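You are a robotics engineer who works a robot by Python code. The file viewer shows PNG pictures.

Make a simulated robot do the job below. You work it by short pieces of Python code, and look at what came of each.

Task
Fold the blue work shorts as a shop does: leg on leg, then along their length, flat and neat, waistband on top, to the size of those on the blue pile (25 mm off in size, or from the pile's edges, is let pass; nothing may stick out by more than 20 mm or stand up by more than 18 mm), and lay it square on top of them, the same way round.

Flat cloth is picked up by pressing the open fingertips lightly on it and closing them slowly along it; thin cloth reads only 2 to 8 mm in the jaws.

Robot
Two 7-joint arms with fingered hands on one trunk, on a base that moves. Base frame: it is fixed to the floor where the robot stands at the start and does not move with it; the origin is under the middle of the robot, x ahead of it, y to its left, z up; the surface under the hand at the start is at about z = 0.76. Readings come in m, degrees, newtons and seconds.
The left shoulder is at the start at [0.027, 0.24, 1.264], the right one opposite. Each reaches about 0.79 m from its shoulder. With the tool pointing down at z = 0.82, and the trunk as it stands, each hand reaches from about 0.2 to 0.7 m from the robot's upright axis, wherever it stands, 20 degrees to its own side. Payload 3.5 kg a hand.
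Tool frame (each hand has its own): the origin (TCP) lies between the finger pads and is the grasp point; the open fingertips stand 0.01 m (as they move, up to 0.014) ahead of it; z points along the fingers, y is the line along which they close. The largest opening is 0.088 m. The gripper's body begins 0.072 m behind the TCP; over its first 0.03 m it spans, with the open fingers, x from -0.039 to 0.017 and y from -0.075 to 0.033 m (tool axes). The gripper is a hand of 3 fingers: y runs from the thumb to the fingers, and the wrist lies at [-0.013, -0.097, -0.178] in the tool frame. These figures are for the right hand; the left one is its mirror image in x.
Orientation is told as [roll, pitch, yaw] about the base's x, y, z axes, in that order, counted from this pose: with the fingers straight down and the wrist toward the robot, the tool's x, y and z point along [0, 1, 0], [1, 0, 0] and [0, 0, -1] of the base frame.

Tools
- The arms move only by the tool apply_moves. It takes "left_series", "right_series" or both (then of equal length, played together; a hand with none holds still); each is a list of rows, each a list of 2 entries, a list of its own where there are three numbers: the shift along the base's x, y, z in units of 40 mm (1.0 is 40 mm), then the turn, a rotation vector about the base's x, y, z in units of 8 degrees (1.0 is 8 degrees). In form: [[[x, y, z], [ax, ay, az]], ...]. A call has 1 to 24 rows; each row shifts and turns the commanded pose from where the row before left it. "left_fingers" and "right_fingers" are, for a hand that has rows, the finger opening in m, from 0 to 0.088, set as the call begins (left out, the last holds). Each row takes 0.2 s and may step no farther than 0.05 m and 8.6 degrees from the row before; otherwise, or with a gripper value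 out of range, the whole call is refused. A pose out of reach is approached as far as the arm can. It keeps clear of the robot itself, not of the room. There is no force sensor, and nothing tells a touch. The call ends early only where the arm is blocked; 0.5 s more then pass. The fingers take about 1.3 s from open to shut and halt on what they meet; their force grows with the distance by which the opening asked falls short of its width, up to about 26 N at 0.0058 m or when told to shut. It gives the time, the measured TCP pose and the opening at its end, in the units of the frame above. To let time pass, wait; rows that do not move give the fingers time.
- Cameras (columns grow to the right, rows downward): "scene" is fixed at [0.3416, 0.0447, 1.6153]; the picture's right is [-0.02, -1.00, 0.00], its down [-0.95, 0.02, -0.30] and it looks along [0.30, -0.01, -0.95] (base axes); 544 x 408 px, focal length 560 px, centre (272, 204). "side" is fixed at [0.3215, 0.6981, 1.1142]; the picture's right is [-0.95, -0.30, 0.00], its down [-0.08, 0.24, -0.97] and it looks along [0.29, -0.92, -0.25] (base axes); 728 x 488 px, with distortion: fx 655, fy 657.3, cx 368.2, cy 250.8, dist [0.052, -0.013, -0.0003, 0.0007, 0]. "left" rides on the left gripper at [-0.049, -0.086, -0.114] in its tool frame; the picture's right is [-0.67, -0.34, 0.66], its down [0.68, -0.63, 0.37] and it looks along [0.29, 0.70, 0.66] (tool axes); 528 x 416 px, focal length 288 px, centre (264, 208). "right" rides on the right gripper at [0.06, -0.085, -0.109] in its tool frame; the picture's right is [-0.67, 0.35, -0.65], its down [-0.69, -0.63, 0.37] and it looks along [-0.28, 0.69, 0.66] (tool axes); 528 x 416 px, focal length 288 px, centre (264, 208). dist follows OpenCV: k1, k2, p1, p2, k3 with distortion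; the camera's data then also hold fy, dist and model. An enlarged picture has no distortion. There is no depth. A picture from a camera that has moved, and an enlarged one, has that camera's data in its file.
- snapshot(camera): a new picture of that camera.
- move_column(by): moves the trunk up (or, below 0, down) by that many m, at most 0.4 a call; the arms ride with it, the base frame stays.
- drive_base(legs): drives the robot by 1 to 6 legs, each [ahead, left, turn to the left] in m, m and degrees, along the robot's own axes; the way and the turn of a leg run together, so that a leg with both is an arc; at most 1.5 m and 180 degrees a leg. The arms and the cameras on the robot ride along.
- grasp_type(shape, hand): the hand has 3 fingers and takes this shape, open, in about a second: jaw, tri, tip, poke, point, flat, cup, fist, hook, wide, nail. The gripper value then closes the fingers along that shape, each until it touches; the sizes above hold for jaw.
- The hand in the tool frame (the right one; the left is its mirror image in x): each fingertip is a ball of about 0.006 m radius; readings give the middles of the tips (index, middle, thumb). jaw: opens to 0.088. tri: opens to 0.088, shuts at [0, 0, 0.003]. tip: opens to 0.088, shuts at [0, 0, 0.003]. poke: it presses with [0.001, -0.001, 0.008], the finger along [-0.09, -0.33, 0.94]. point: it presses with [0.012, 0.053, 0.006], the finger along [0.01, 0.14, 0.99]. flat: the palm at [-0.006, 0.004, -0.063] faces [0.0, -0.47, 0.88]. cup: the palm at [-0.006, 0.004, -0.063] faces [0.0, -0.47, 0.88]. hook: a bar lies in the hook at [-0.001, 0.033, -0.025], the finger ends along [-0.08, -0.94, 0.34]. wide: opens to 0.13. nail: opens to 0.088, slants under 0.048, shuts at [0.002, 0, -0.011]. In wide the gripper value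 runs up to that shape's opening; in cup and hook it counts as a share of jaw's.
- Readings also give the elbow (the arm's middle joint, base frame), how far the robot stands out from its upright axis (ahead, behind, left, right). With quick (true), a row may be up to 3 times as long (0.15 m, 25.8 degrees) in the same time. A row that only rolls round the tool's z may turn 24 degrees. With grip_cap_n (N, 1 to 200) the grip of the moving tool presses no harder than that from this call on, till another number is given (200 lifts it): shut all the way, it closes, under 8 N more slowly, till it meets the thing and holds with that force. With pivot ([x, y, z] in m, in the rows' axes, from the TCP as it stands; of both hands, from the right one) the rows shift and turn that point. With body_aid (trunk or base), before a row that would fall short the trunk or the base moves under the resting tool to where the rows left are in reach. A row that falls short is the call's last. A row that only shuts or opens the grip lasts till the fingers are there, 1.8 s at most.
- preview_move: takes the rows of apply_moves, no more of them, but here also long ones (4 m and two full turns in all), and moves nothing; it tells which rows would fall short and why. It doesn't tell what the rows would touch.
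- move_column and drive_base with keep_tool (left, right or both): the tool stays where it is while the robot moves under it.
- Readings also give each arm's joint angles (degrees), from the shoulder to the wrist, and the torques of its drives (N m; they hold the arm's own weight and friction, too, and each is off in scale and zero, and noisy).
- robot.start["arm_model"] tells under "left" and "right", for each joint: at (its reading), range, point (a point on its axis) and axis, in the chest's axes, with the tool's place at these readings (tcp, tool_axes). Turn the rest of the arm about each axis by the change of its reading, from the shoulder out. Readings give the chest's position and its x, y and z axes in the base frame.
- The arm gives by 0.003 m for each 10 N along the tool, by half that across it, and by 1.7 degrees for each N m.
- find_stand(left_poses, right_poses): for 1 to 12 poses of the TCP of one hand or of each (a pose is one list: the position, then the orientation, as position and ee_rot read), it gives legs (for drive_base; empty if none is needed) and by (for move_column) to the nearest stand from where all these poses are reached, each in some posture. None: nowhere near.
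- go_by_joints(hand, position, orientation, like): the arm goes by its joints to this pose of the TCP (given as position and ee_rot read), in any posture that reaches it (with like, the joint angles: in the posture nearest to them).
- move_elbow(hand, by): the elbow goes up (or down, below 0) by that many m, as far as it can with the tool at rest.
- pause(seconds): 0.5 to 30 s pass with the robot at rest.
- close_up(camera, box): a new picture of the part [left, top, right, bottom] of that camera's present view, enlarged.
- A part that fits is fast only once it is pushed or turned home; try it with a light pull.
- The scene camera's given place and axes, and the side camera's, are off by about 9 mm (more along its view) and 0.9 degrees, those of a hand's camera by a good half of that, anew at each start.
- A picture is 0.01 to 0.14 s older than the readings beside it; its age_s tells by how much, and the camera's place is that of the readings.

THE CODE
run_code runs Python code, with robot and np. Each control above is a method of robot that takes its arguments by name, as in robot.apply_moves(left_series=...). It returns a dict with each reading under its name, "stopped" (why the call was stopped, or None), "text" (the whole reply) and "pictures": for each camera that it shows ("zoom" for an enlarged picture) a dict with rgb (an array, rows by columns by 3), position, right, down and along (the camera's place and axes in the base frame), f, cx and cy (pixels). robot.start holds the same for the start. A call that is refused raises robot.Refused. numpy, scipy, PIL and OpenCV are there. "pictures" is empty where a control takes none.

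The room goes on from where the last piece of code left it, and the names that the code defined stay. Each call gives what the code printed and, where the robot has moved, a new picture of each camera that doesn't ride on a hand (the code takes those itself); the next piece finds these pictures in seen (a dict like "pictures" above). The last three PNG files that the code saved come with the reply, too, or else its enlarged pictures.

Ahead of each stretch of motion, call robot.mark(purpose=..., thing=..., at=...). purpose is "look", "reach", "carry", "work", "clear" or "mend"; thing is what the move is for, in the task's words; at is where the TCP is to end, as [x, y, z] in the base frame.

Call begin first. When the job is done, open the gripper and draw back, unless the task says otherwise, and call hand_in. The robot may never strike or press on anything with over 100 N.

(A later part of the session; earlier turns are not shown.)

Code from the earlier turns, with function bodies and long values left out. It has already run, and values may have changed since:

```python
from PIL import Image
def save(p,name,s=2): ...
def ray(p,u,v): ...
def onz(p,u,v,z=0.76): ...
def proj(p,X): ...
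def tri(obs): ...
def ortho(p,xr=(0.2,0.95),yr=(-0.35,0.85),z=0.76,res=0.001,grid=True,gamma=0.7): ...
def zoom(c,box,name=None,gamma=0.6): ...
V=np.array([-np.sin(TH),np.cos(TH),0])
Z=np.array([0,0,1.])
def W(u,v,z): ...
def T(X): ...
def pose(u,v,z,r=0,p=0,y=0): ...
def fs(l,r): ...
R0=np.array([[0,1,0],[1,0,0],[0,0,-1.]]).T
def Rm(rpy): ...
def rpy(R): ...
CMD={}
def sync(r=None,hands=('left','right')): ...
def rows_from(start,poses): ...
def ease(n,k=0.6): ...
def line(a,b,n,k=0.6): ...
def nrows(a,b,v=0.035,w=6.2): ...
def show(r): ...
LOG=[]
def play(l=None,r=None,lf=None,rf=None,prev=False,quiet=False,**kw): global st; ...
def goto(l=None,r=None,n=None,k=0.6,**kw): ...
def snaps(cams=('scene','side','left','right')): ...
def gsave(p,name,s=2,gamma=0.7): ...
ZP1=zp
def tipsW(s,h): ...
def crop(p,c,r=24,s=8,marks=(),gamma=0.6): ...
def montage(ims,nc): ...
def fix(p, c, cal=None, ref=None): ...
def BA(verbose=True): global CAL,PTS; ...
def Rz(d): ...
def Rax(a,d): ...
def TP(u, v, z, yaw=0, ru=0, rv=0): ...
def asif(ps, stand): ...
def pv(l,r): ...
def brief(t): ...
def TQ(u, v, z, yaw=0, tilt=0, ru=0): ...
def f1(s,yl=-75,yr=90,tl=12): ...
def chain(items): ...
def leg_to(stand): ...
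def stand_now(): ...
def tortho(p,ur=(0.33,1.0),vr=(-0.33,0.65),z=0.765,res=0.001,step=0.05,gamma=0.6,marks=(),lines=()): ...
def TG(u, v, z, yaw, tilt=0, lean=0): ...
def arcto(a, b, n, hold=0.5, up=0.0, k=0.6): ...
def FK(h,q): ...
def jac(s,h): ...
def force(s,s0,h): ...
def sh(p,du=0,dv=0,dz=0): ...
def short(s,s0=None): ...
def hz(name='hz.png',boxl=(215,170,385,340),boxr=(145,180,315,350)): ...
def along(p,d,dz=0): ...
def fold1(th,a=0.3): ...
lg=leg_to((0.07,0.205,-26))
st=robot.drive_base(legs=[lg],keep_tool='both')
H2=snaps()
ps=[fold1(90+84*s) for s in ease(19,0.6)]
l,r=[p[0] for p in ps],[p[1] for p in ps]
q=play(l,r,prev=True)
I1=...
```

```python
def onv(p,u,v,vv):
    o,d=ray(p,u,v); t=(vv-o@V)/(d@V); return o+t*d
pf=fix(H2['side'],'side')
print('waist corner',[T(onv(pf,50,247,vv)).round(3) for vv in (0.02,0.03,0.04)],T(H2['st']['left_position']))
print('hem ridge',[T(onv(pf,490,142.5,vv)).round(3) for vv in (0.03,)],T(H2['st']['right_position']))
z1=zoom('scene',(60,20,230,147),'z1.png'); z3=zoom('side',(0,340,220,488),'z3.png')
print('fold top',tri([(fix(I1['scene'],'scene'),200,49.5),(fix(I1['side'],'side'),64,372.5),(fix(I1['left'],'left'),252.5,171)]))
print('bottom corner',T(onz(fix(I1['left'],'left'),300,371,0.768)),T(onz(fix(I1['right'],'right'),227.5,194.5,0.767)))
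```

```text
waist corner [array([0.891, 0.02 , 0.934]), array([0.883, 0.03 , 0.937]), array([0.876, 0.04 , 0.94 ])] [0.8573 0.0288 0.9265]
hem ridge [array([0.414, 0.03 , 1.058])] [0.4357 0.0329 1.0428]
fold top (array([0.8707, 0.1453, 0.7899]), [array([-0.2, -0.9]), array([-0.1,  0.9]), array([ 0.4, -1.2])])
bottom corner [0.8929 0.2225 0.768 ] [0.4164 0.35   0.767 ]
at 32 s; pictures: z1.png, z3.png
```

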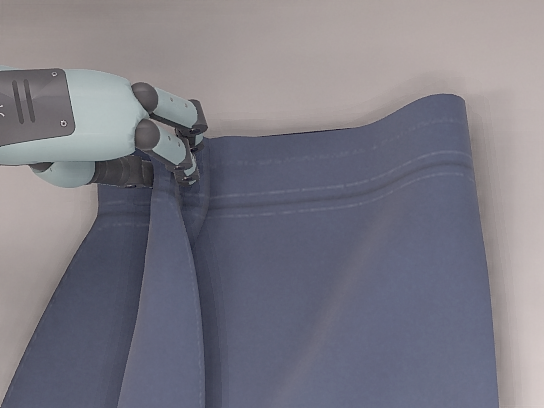

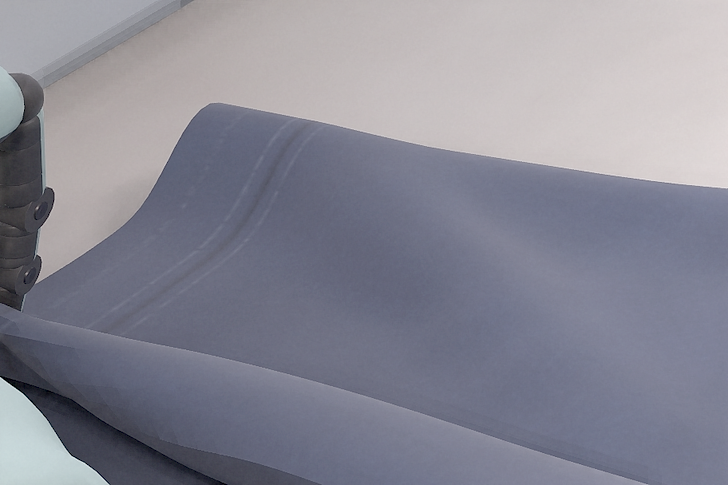

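```python
e=fold1(180)
eL=(W(0.859,0.201,0.781),e[0][1]); eR=(W(0.438,0.307,0.781),e[1][1])
robot.mark(purpose='work',thing='blue work shorts: right leg onto left leg',at=[float(x) for x in eR[0]])
goto(eL,eR,n=3,quiet=True); short(st); print(st['left_elbow'])
I2=snaps(); Image.fromarray(tortho(fix(I2['scene'],'scene'),z=0.768)).save('o1.png')
hz(boxl=(200,130,420,390),boxr=(120,160,340,380));
```

```text
left [0.8577 0.2024 0.7804] cmd [0.859 0.201 0.781] w 0.0012 tips [[0.8546, 0.1943, 0.7773], [0.8682, 0.1972, 0.7813], [0.8578, 0.2077, 0.7764]] F None
right [0.438  0.3076 0.7806] cmd [0.438 0.307 0.781] w 0.0028 tips [[0.433, 0.3163, 0.7769], [0.447, 0.3134, 0.7782], [0.4386, 0.3048, 0.7805]] F None
[0.501, 0.493, 0.859]
at 34 s; pictures: scene, side, o1.png, hz.png
```

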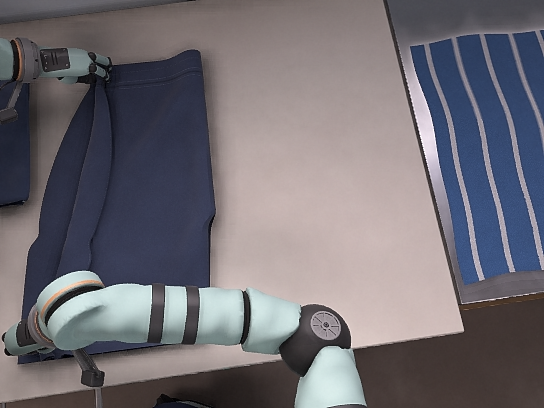

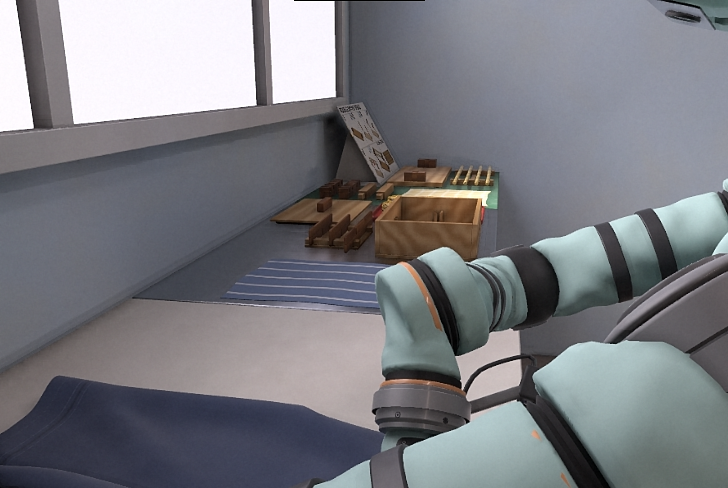

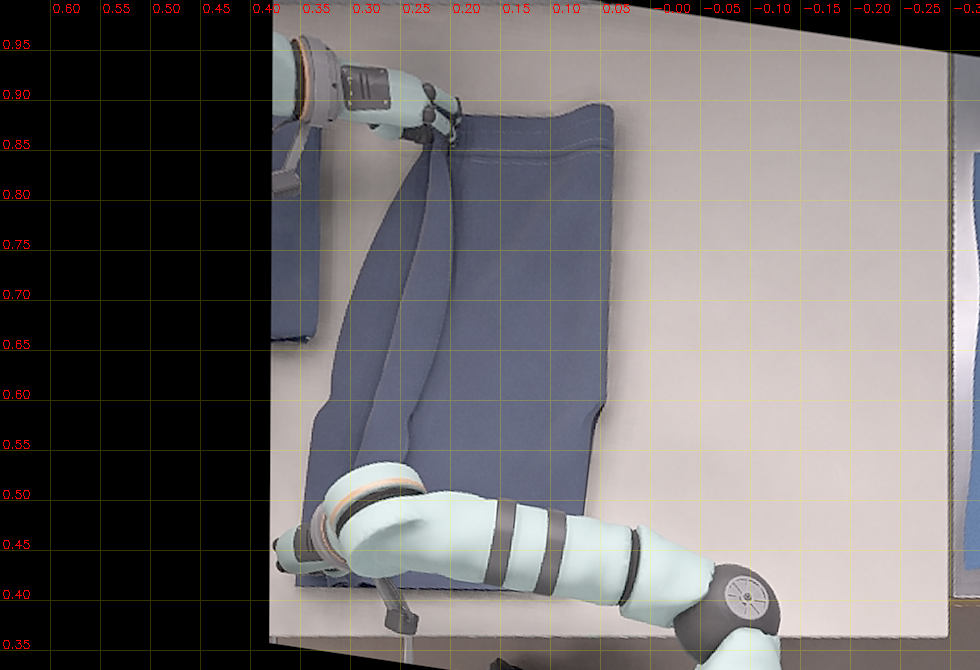

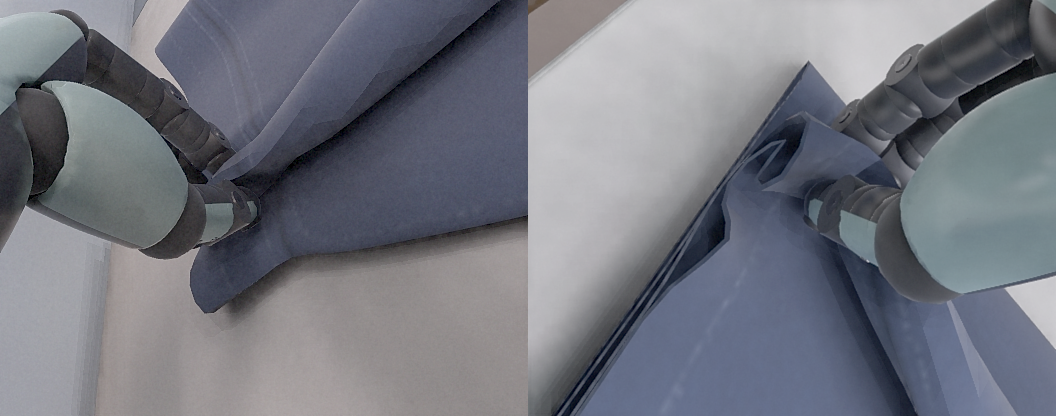

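```python
def path(a,pts):
    return [(a[0]+W(*p),a[1]) for p in pts]
l=path(CMD['left'],[(0,0,0.003),(0,0.002,0.010),(0,0.006,0.022),(0,0.010,0.038),(0,0.012,0.055),(0,0.012,0.065)])
r=path(CMD['right'],[(0,0.003,0.001),(0,0.012,0.006),(0,0.024,0.016),(0,0.034,0.034),(0,0.038,0.055),(0,0.038,0.065)])
q=play(l,r,prev=True)
if 'every row' in q['text']:
    robot.mark(purpose='clear',thing='blue work shorts',at=[float(x) for x in r[-1][0]])
    play(l,r,lf=0.04,rf=0.04,quiet=True); short(st)
    I3=snaps(); gsave(I3['left'],'l.png'); gsave(I3['right'],'r.png'); Image.fromarray(tortho(fix(I3['scene'],'scene'),z=0.768)).save('o2.png')
```

```text
every row is in reach
left fingertips at the last pose, as now bent (base frame): [[0.822, 0.312, 0.843], [0.835, 0.317, 0.846], [0.824, 0.327, 0.842]]
right fingertips at the last pose, as now bent (base frame): [[0.385, 0.406, 0.842], [0.4, 0.405, 0.843], [0.392, 0.395, 0.845]]
left [0.8581 0.215  0.8456] cmd [0.859 0.213 0.846] w 0.0392 tips [[0.8541, 0.1892, 0.8486], [0.8679, 0.1904, 0.8529], [0.8585, 0.2399, 0.8341]] F None
right [0.4385 0.345  0.8458] cmd [0.438 0.345 0.846] w 0.0392 tips [[0.4338, 0.3706, 0.844], [0.4471, 0.3707, 0.8437], [0.4377, 0.3182, 0.8418]] F None
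at 36 s; pictures: scene, side, l.png, r.png, o2.png
```

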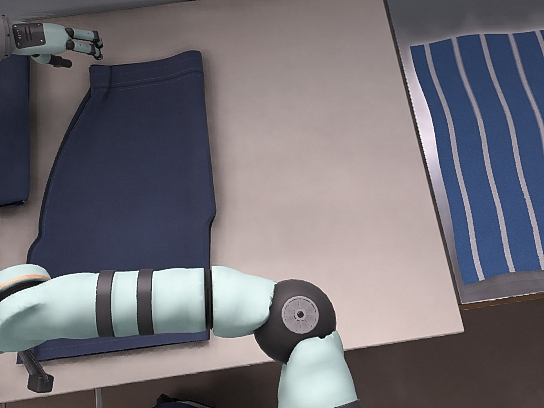

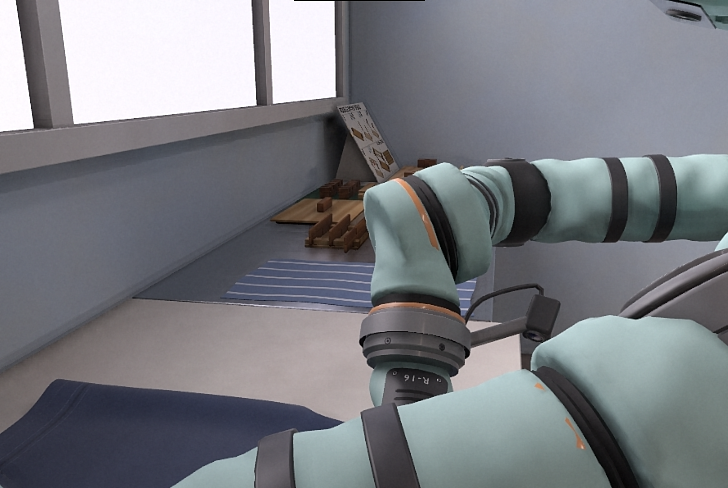

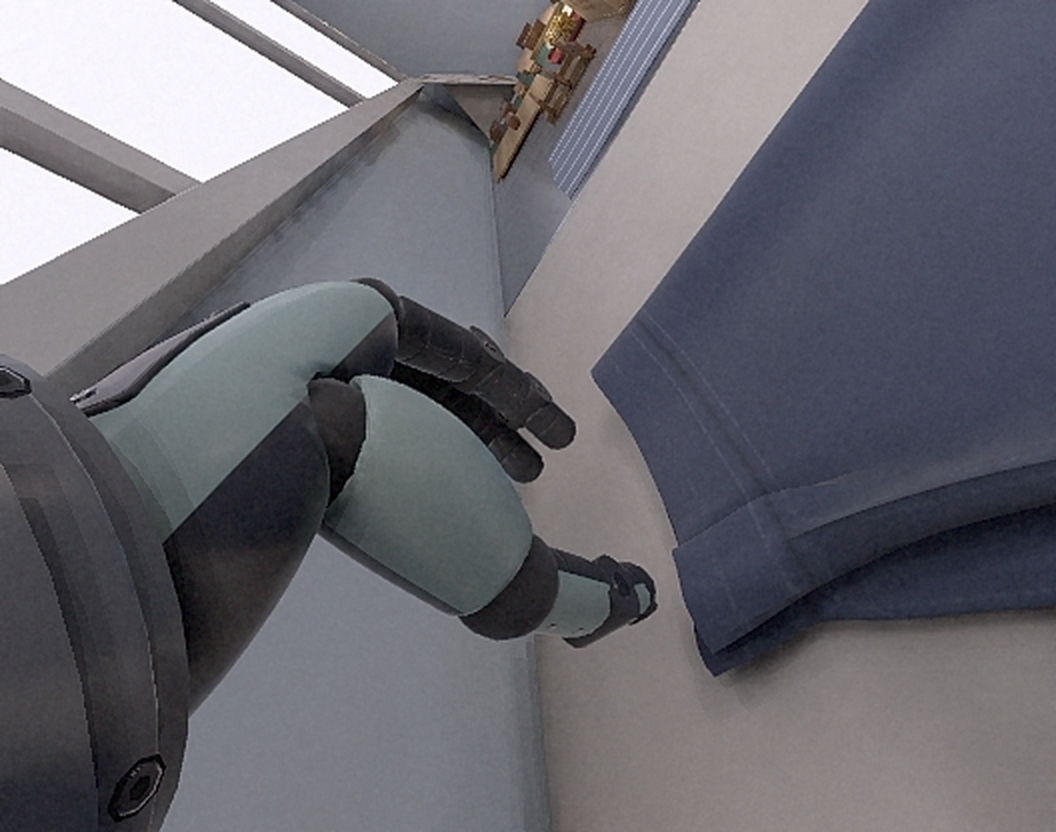

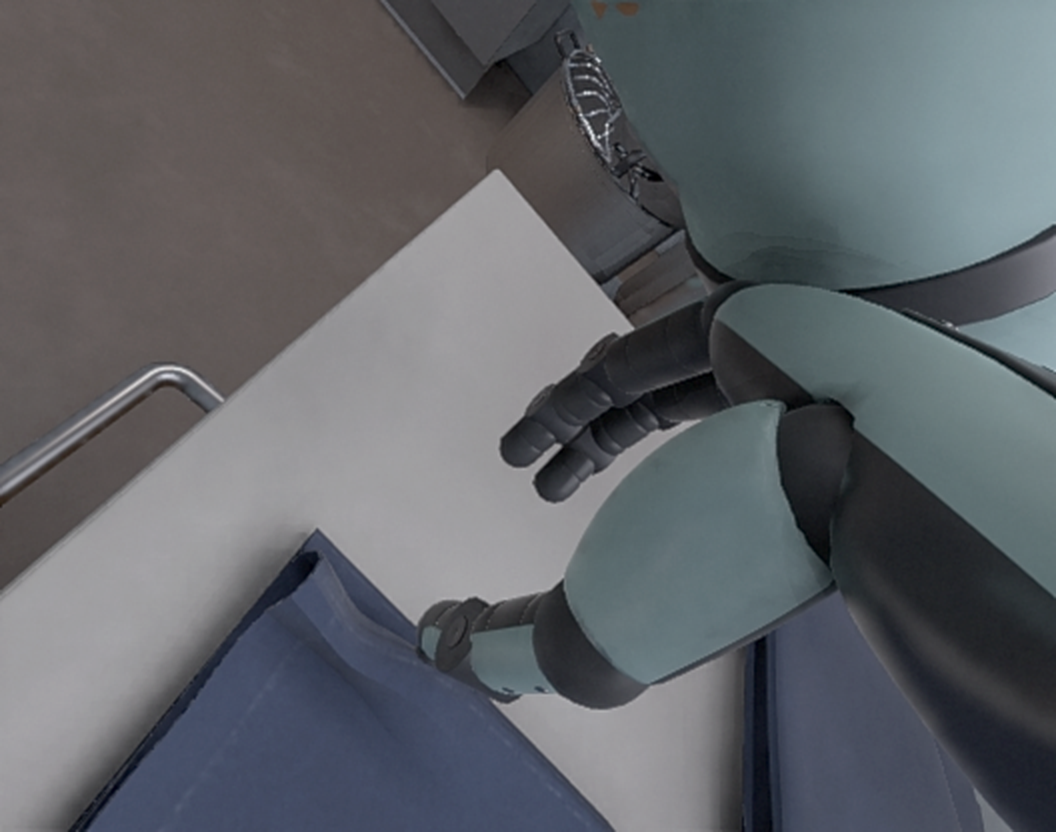

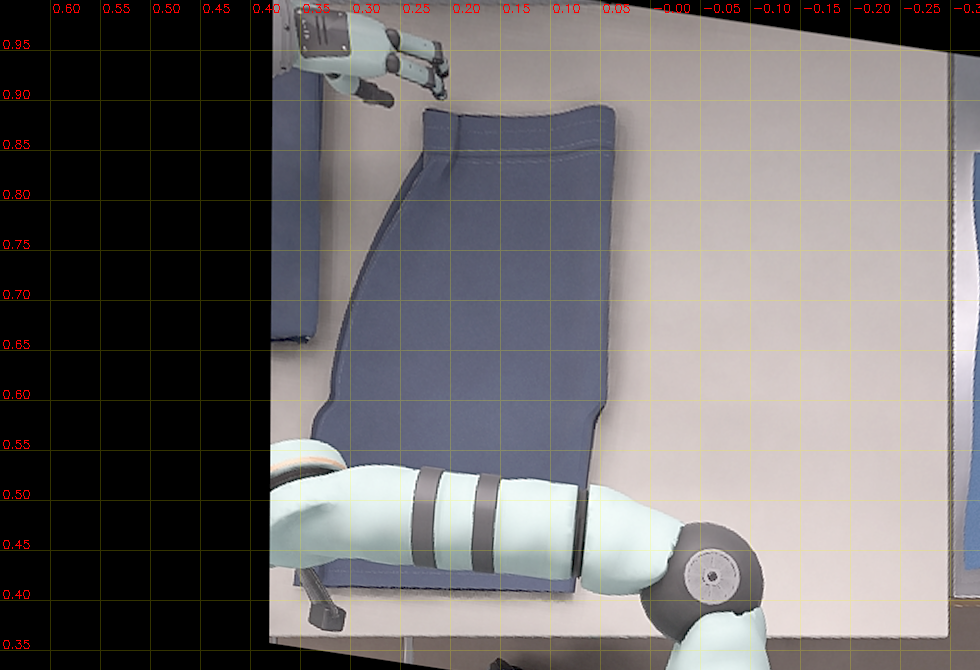

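```python
za=zoom('right',(80,240,280,400),'z1.png'); zb=zoom('left',(280,170,528,360),'z2.png'); zc=zoom('side',(0,340,220,488),'z3.png')
```

```text
at 36 s; pictures: z1.png, z2.png, z3.png
```

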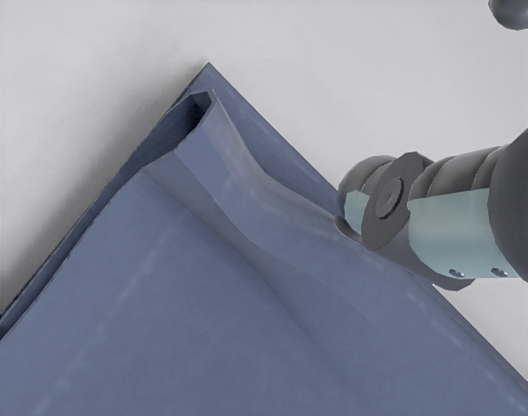

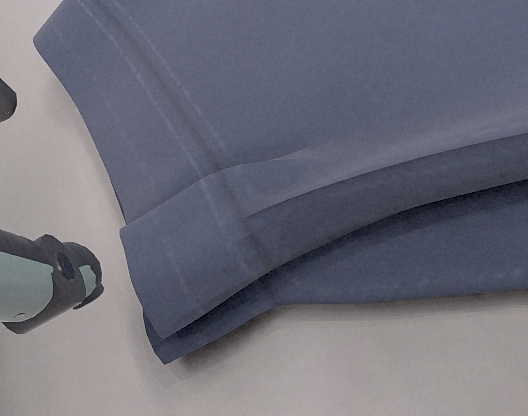

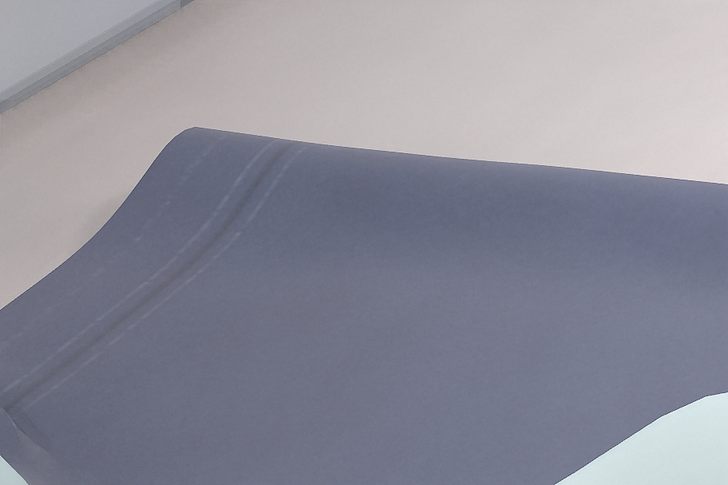

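```python
zpf=fix(ZP1,'right')
Image.fromarray(np.hstack([tortho(zpf,(0.62,1.0),(0.29,0.63),z,0.0006,0.02) for z in (0.792,0.778)])).save('o1.png')
def TF(u,v,z,yaw,pitch=0):
    return (W(u,v,z),Rax(V,-pitch)@Rz(yaw+7.2)@R0)
def fold2(th,yaw=22,pe=35,uf=0.615,L=0.24,a=0.3):
    t=np.radians(th); f=(1-a)/(abs(np.cos(t))+abs(np.sin(t)))+a
    z0=np.interp(th,[0,90,180],[0.772,0.772,0.79]); pit=-4+(pe+4)*np.clip(th/150,0,1)
    u=uf+L*f*np.cos(t); z=z0+L*f*np.sin(t)
    return TF(u,0.202,z,-yaw,pit),TF(u,0.066,z,yaw,pit)
s0=stand_now()
for sA in [(0.10,0.12,0),(0.085,0.13,0)]:
  for sB in [(-0.06,0.13,0),(-0.12,0.13,0)]:
    for yaw in (15,25):
        pre=(TF(0.865,0.202,0.83,-yaw,-4),TF(0.865,0.066,0.83,yaw,-4)); g=(TF(0.868,0.202,0.77,-yaw,-4),TF(0.868,0.066,0.77,yaw,-4))
        mid=(asif(TF(0.80,0.25,0.87,-yaw-20,0),sA),asif(TF(0.6,0.0,0.9,55,0),sA))
        l,r=chain([(pre,sA),(g,sA)]+[(fold2(t,yaw),sA) for t in (20,45,70,90)]+[(fold2(t,yaw),sB) for t in (90,110,135,160,180)])
        print(sA,sB,yaw,brief(pv([mid[0]]+l,[mid[1]]+r)))
```

```text
(0.1, 0.12, 0) (-0.06, 0.13, 0) 15 left hand would fall short: row 11, 12 (row 11: joint 4 at its end (1 is at the shoulder); short by 0.038 m and 2.0 degr / right hand would fall short: row 11, 12 (row 11: joint 4 at its end (1 is at the shoulder); short by 0.017 m and 1.0 deg
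(0.1, 0.12, 0) (-0.06, 0.13, 0) 25 left hand would fall short: row 11, 12 (row 11: joint 4 at its end (1 is at the shoulder); short by 0.037 m and 2.0 degr / right hand would fall short: row 11, 12 (row 11: joint 4 at its end (1 is at the shoulder); short by 0.026 m and 1.0 deg
(0.1, 0.12, 0) (-0.12, 0.13, 0) 15 OK
(0.1, 0.12, 0) (-0.12, 0.13, 0) 25 OK
(0.085, 0.13, 0) (-0.06, 0.13, 0) 15 left hand would fall short: row 11, 12 (row 11: joint 4 at its end (1 is at the shoulder); short by 0.038 m and 2.0 degr / right hand would fall short: row 11, 12 (row 11: joint 4 at its end (1 is at the shoulder); short by 0.017 m and 1.0 deg
(0.085, 0.13, 0) (-0.06, 0.13, 0) 25 left hand would fall short: row 11, 12 (row 11: joint 4 at its end (1 is at the shoulder); short by 0.037 m and 2.0 degr / right hand would fall short: row 11, 12 (row 11: joint 4 at its end (1 is at the shoulder); short by 0.026 m and 1.0 deg
(0.085, 0.13, 0) (-0.12, 0.13, 0) 15 OK
(0.085, 0.13, 0) (-0.12, 0.13, 0) 25 OK
at 36 s; pictures: scene, side, o1.png
```

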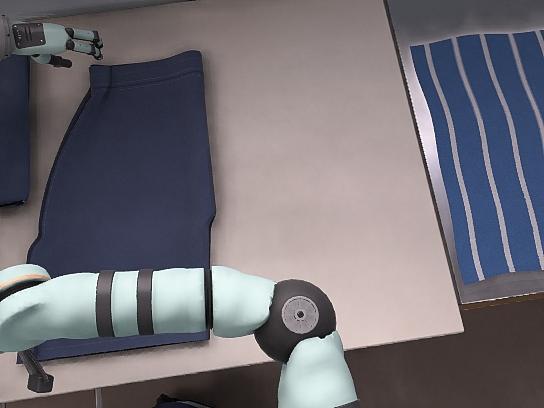

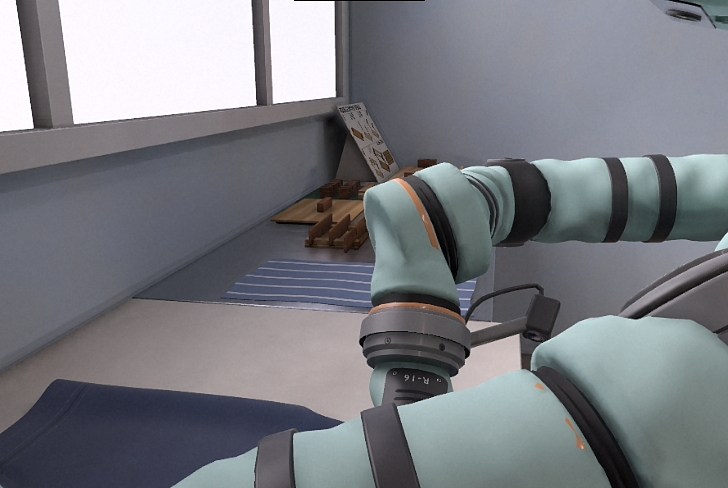

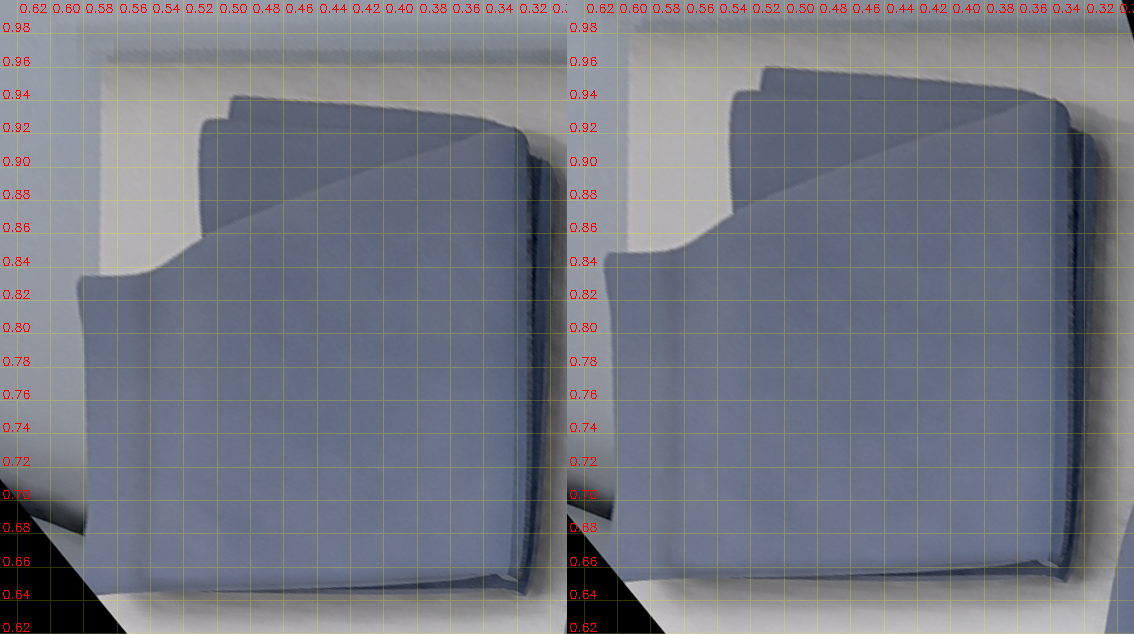

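```python
sA=(0.095,0.12,0)
tl=TF(0.86,0.205,0.835,-22,0); tr=asif(TF(0.84,0.03,0.85,22,0),sA)
n=max(nrows(CMD['left'],tl),nrows(CMD['right'],tr,v=0.036)); print(n,T(tr[0]))
l=line(CMD['left'],tl,n); r=[(p+Z*0.02*np.sin(np.pi*(i+1)/n),R) for i,(p,R) in enumerate(line(CMD['right'],tr,n))]
q=play(l,r,prev=True)
if 'every row' in q['text']:
    robot.mark(purpose='reach',thing='waistband of the blue work shorts',at=[float(x) for x in W(0.865,0.066,0.77)])
    play(l,r,lf=0.052,rf=0.052)
    J0=snaps(); Image.fromarray(tortho(fix(J0['scene'],'scene'),z=0.768)).save('o2.png')
    print(leg_to(sA))
```

```text
17 [ 0.6987 -0.1974  0.85  ]
every row is in reach
left fingertips at the last pose, as now bent (base frame): [[0.85, 0.301, 0.831], [0.854, 0.316, 0.832], [0.8, 0.32, 0.832]]
right fingertips at the last pose, as now bent (base frame): [[0.744, -0.102, 0.846], [0.744, -0.116, 0.846], [0.691, -0.11, 0.846]]
t 39.8 stopped None
left pos [0.8258, 0.3119, 0.835] uvz [0.8584 0.2059 0.835 ] rot [0.0, 0.1, -14.9] w 0.0512 
   q [75.6, 65.7, -35.8, 80.1, 83.9, -86.1, 56.1] tau [11.42, 8.66, 6.13, 1.7, -0.1, 0.25, 0.04] elbow [0.515, 0.529, 0.9509] 
   tips [[-0.0044, 0.0308, 0.0039], [0.0098, 0.0316, 0.0033], [-0.0007, -0.0324, 0.0036]]
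right pos [0.7182, -0.1083, 0.8494] uvz [ 0.699  -0.1975  0.8494] rot [-0.1, 0.2, 3.1] w 0.0512 
   q [106.7, 43.6, -72.8, 64.2, 96.2, -68.4, 44.3] tau [15.02, 5.65, 5.5, 0.26, -0.14, 0.43, 0.03] elbow [0.345, -0.218, 1.019] 
   tips [[0.0048, 0.0318, 0.0027], [-0.0091, 0.0325, 0.0033], [0.0005, -0.0329, 0.0038]]
base [0.0422, 0.2182, -18.9] chest [0.1171, 0.1914, 0.9959] [[0.8857, -0.3076, -0.3477], [0.3278, 0.9447, -0.0008], [0.3288, -0.1133, 0.9376]] out [0.81, 0.26, 0.52, 0.38] [-0.089, 0.366]
[0.04610762991646905, -0.0837350436261365, 26.099999999999998]
at 40 s; pictures: scene, side, o2.png
```

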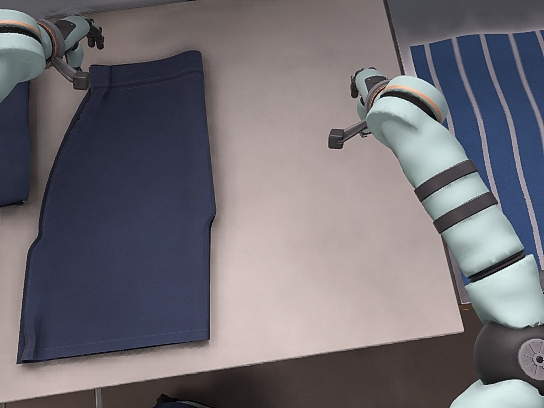

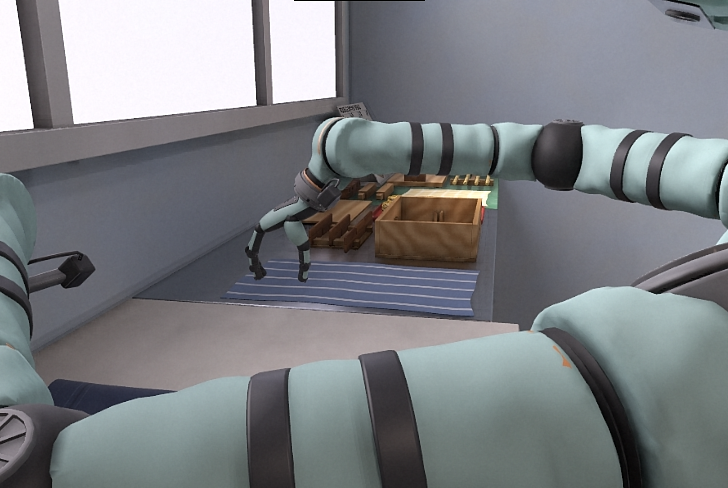

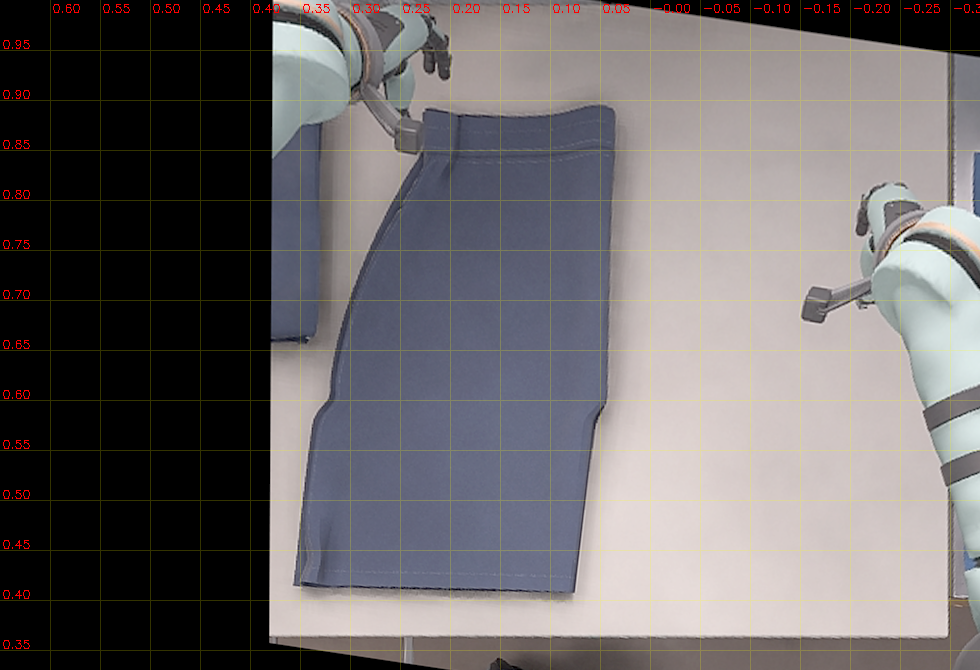

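```python
st=robot.drive_base(legs=[leg_to(sA)],keep_tool='left'); LOG.append(st); show(st); print(stand_now()); sync()
J1=snaps(); gsave(J1['left'],'l.png'); gsave(J1['right'],'r.png')
ims=[tortho(fix(J1[c],c),(0.78,0.94),(0.0,0.27),0.772,0.0004,0.02) for c in ('left','right')]
Image.fromarray(np.hstack(ims)).save('o1.png')
```

```text
t 44.4 stopped None
left pos [0.8254, 0.316, 0.8353] uvz [0.8585 0.2101 0.8353] rot [0.1, 0.2, -14.7] w 0.0512 
   q [94.5, 32.7, -42.2, 55.8, 79.3, -82.6, 38.0] tau [15.11, 5.54, 4.74, 2.84, 0.02, 0.18, 0.08] elbow [0.472, 0.462, 0.953] 
   tips [[-0.0044, 0.0308, 0.0039], [0.0098, 0.0316, 0.0033], [-0.0007, -0.0324, 0.0036]]
right pos [0.8287, 0.1381, 0.849] uvz [0.8395 0.0331 0.849 ] rot [-0.1, 0.1, 29.5] w 0.0512 
   q [106.7, 43.7, -72.8, 64.4, 96.0, -68.3, 44.4] tau [15.19, 5.56, 5.63, 0.41, -0.1, 0.35, 0.06] elbow [0.542, -0.125, 1.019] 
   tips [[0.0048, 0.0318, 0.0027], [-0.0091, 0.0325, 0.0033], [0.0005, -0.0329, 0.0038]]
base [0.0762, 0.1327, 7.2] chest [0.1571, 0.1402, 0.9959] [[0.9301, 0.1174, -0.3481], [-0.1251, 0.9921, 0.0002], [0.3453, 0.0434, 0.9375]] out [0.82, 0.26, 0.36, 0.38] [-0.089, 0.365]
(np.float64(0.0922), np.float64(0.1221), 0.0)
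at 44 s; pictures: scene, side, l.png, r.png, o1.png
```

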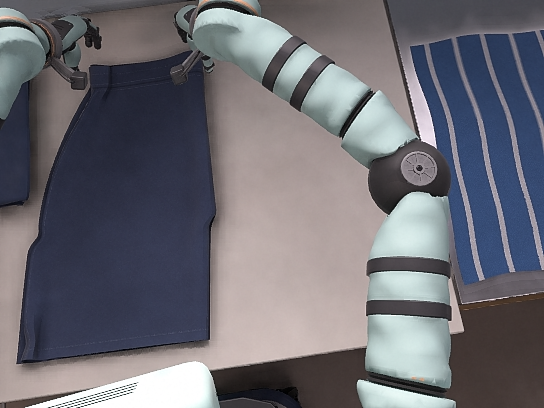

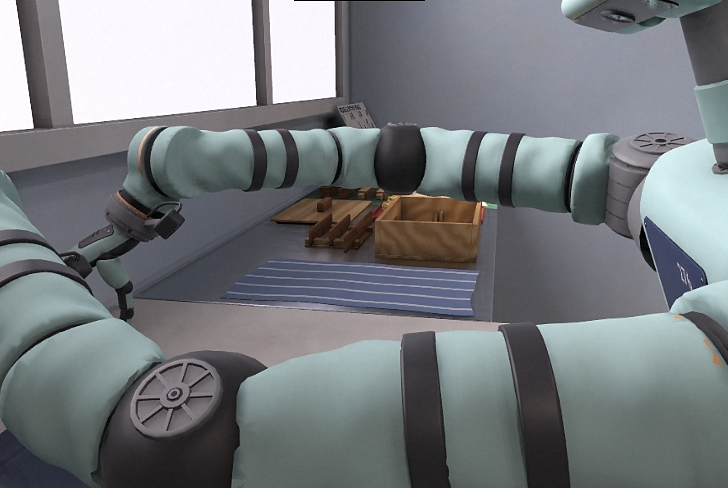

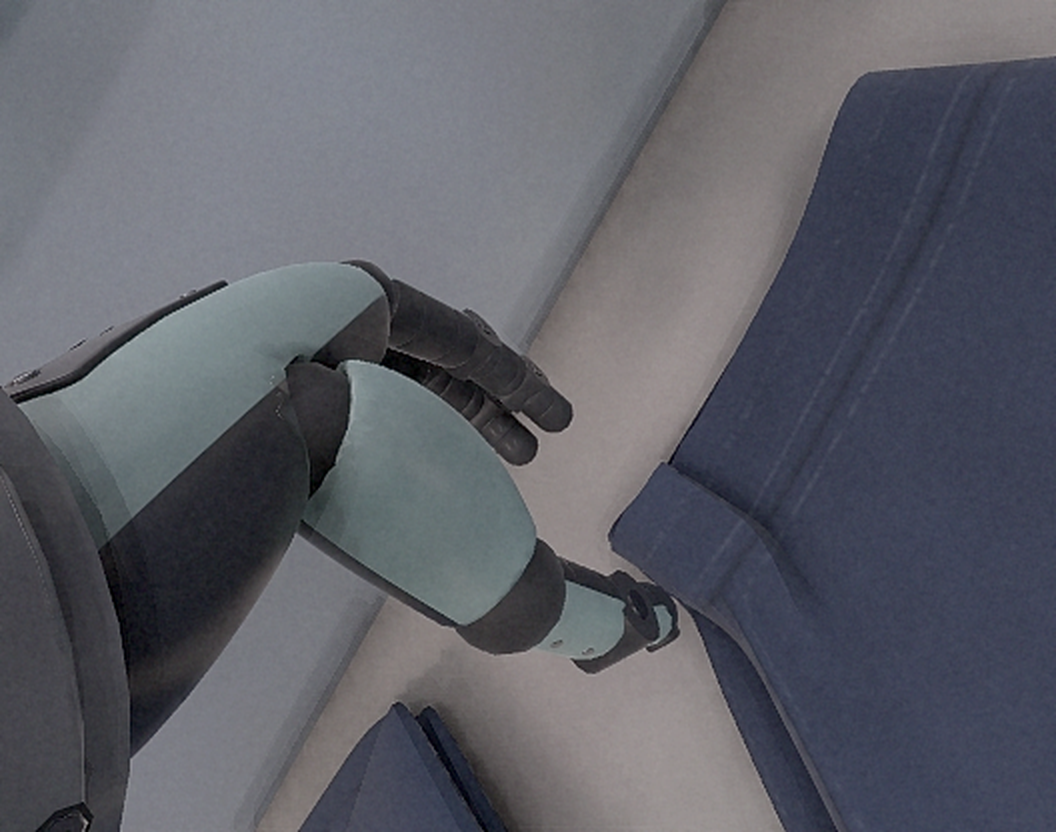

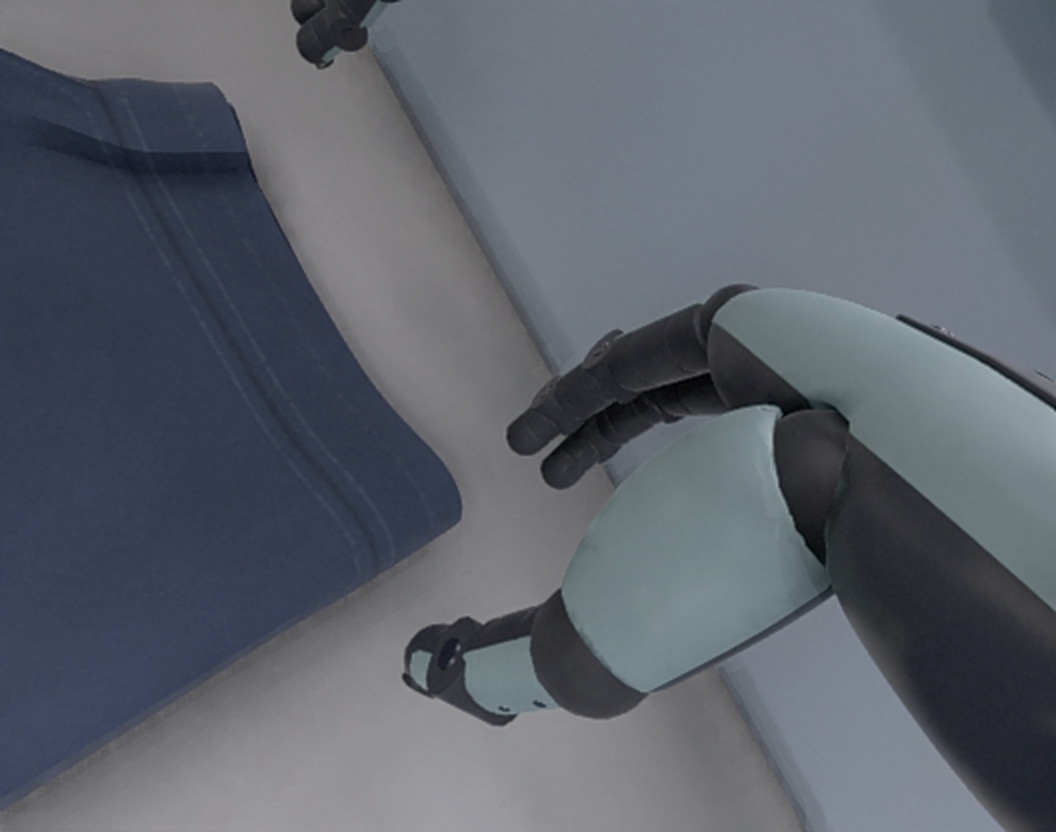

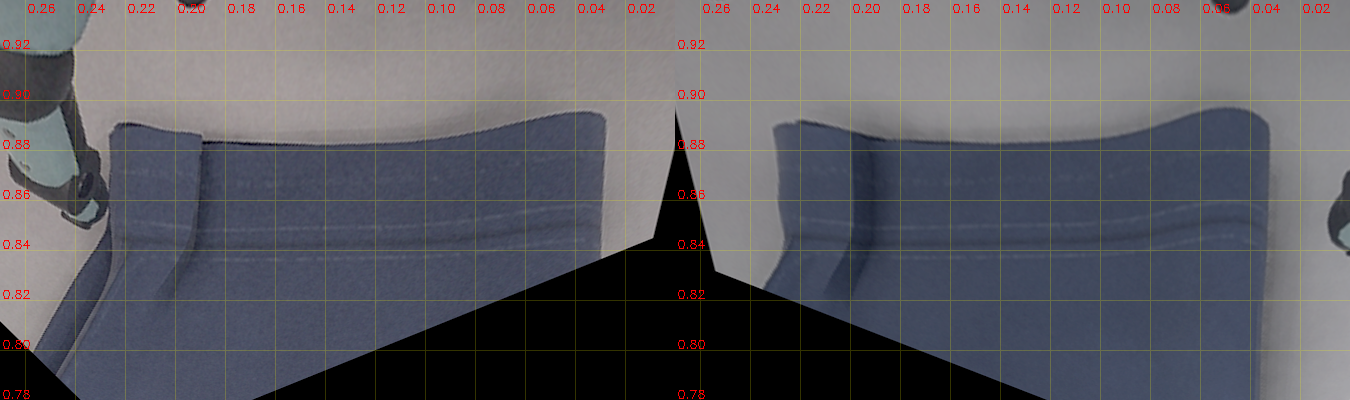

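```python
def TF2(u,v,z,yaw,pitch=0):
    R=Rz(yaw+7.2)@R0; return (W(u,v,z),Rax(R[:,0],-pitch)@R)
gl=TF2(0.8665,0.198,0.7735,-15,-6); gr=TF2(0.8655,0.071,0.7735,15,-6)
for g,h in ((gl,'left'),(gr,'right')): print(h,[T(g[0]+g[1]@np.array(t)).round(4).tolist() for t in st[h+'_fingertips']])
l=arcto(CMD['left'],gl,7,hold=1.0,k=0.8); r=arcto(CMD['right'],gr,7,hold=1.0,k=0.8)
q=play(l,r,prev=True)
if 'every row' in q['text']:
    s_a=st
    robot.mark(purpose='reach',thing='waistband of the blue work shorts',at=[float(x) for x in gr[0]])
    play(l,r,quiet=True); short(st,s_a); print(st['left_elbow'],st['right_elbow']); s_b=st
    hz(boxl=(200,130,420,350),boxr=(120,160,340,380));
```

```text
left [[0.8946, 0.1859, 0.7664], [0.8991, 0.1994, 0.7669], [0.8348, 0.2058, 0.7733]]
right [[0.8945, 0.0837, 0.7675], [0.8987, 0.0705, 0.7668], [0.8334, 0.0629, 0.7732]]
every row is in reach
left fingertips at the last pose, as now bent (base frame): [[0.864, 0.297, 0.766], [0.866, 0.312, 0.767], [0.801, 0.311, 0.774]]
right fingertips at the last pose, as now bent (base frame): [[0.876, 0.196, 0.767], [0.882, 0.183, 0.767], [0.818, 0.167, 0.774]]
left [0.8663 0.1991 0.7733] cmd [0.8665 0.198  0.7735] w 0.0512 tips [[0.8944, 0.187, 0.7662], [0.8989, 0.2005, 0.7668], [0.8346, 0.2069, 0.773]] F [0.2 0.1 0.1]
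right [0.8655 0.0713 0.7733] cmd [0.8655 0.071  0.7735] w 0.0516 tips [[0.8945, 0.084, 0.7674], [0.8987, 0.0707, 0.7667], [0.8333, 0.0633, 0.7729]] F [ 1.   0.1 -0.2]
[0.48, 0.416, 0.945] [0.54, -0.025, 0.981]
at 47 s; pictures: scene, side, hz.png
```

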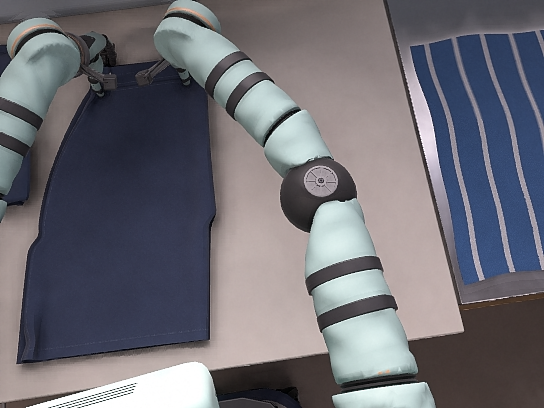

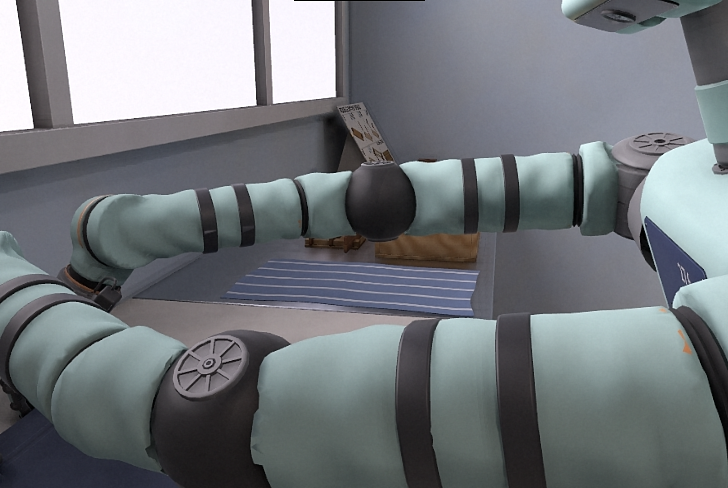

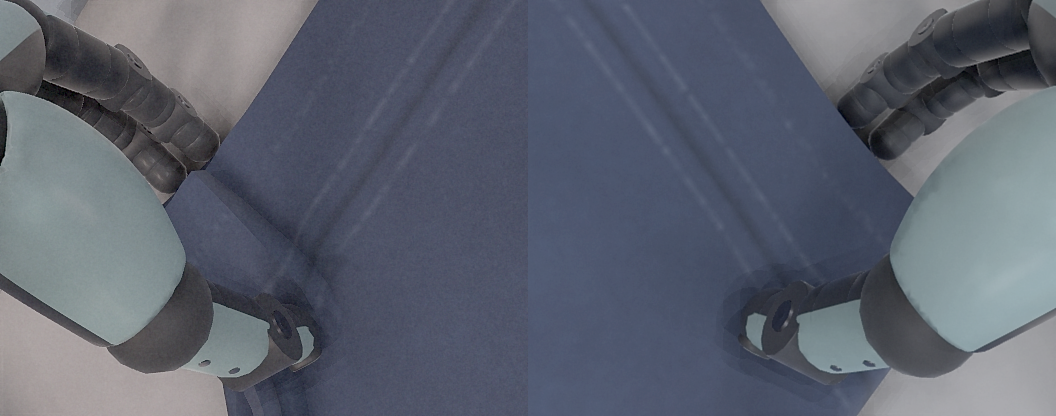

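```python
goto(sh(CMD['left'],0,0,-0.0022),sh(CMD['right'],0,0,-0.0025),n=1,quiet=True); short(st,s_b)
Fl,Fr=force(st,s_b,'left'),force(st,s_b,'right')
if max(Fl[2],Fr[2])<12:
    goto(along(CMD['left'],-0.012,0.0),along(CMD['right'],-0.012,0.0),n=2,k=0,lf=0.028,rf=0.028,grip_cap_n=7,quiet=True); short(st,s_b); print(st['clock'])
hz(boxl=(200,130,420,350),boxr=(120,160,340,380));
```

```text
left [0.8656 0.1993 0.7728] cmd [0.8665 0.198  0.7713] w 0.0512 tips [[0.8951, 0.1863, 0.7653], [0.8982, 0.2007, 0.7663], [0.8339, 0.207, 0.7725]] F [-0.3  0.3  3.1]
right [0.8647 0.0717 0.7731] cmd [0.8655 0.071  0.771 ] w 0.0516 tips [[0.8938, 0.0844, 0.7672], [0.898, 0.0712, 0.7665], [0.8326, 0.0636, 0.7726]] F [-0.4 -0.4  3.1]
left [0.8532 0.2024 0.7722] cmd [0.8549 0.2011 0.7713] w 0.0336 tips [[0.8732, 0.1918, 0.7659], [0.8769, 0.2063, 0.7672], [0.8297, 0.2087, 0.7721]] F [ 0.5 -0.8  2.1]
right [0.8528 0.0685 0.7719] cmd [0.8539 0.0679 0.771 ] w 0.0348 tips [[0.8739, 0.0789, 0.7676], [0.8766, 0.0655, 0.7676], [0.8333, 0.064, 0.7719]] F [-0.7  0.5  2.7]
48.3
at 49 s; pictures: scene, side, hz.png
```

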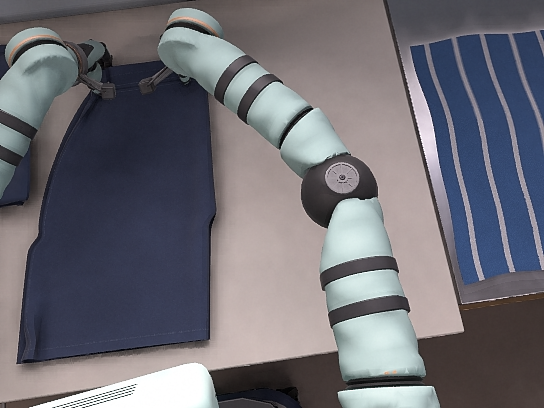

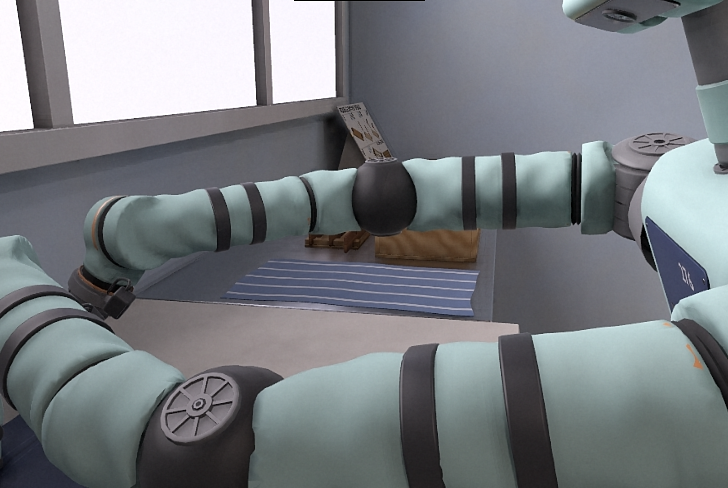

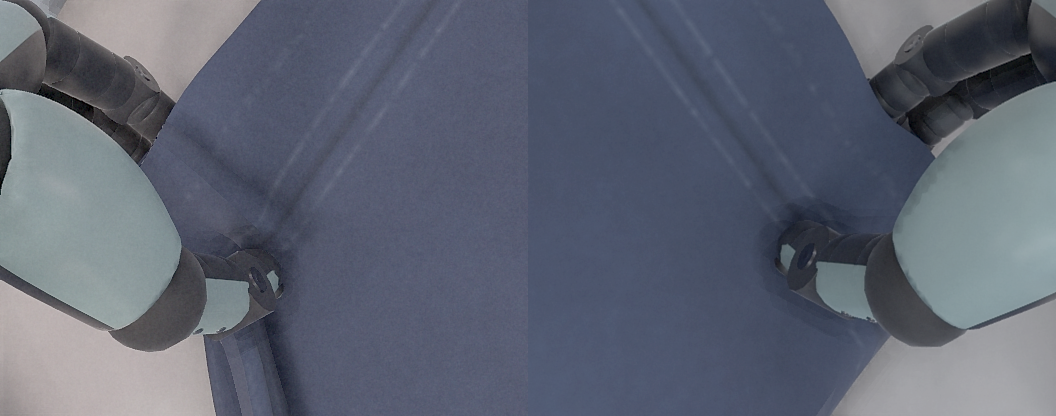

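```python
goto(along(CMD['left'],-0.011,0.0005),along(CMD['right'],-0.012,0.0005),n=2,k=0,lf=0.0,rf=0.0,grip_cap_n=200,quiet=True); short(st,s_b); print(st['clock'])
hz(boxl=(200,130,420,350),boxr=(120,160,340,380));
z1=zoom('scene',(60,20,230,147),'z1.png')
K0=snaps(); print(robot.snapshot(camera='scene').get('left_gripper_width'))
```

```text
left [0.8431 0.2046 0.7718] cmd [0.8443 0.204  0.7718] w 0.012 tips [[0.849, 0.1948, 0.7687], [0.8537, 0.2113, 0.7686], [0.8376, 0.2026, 0.7721]] F [ 1.  -2.1  0.5]
right [0.8401 0.0654 0.7719] cmd [0.8423 0.0648 0.7715] w 0.0136 tips [[0.8486, 0.0732, 0.7691], [0.852, 0.0593, 0.7699], [0.837, 0.0651, 0.7729]] F [0.4 3.2 1.6]
50.2
None
at 51 s; pictures: scene, side, hz.png, z1.png
```

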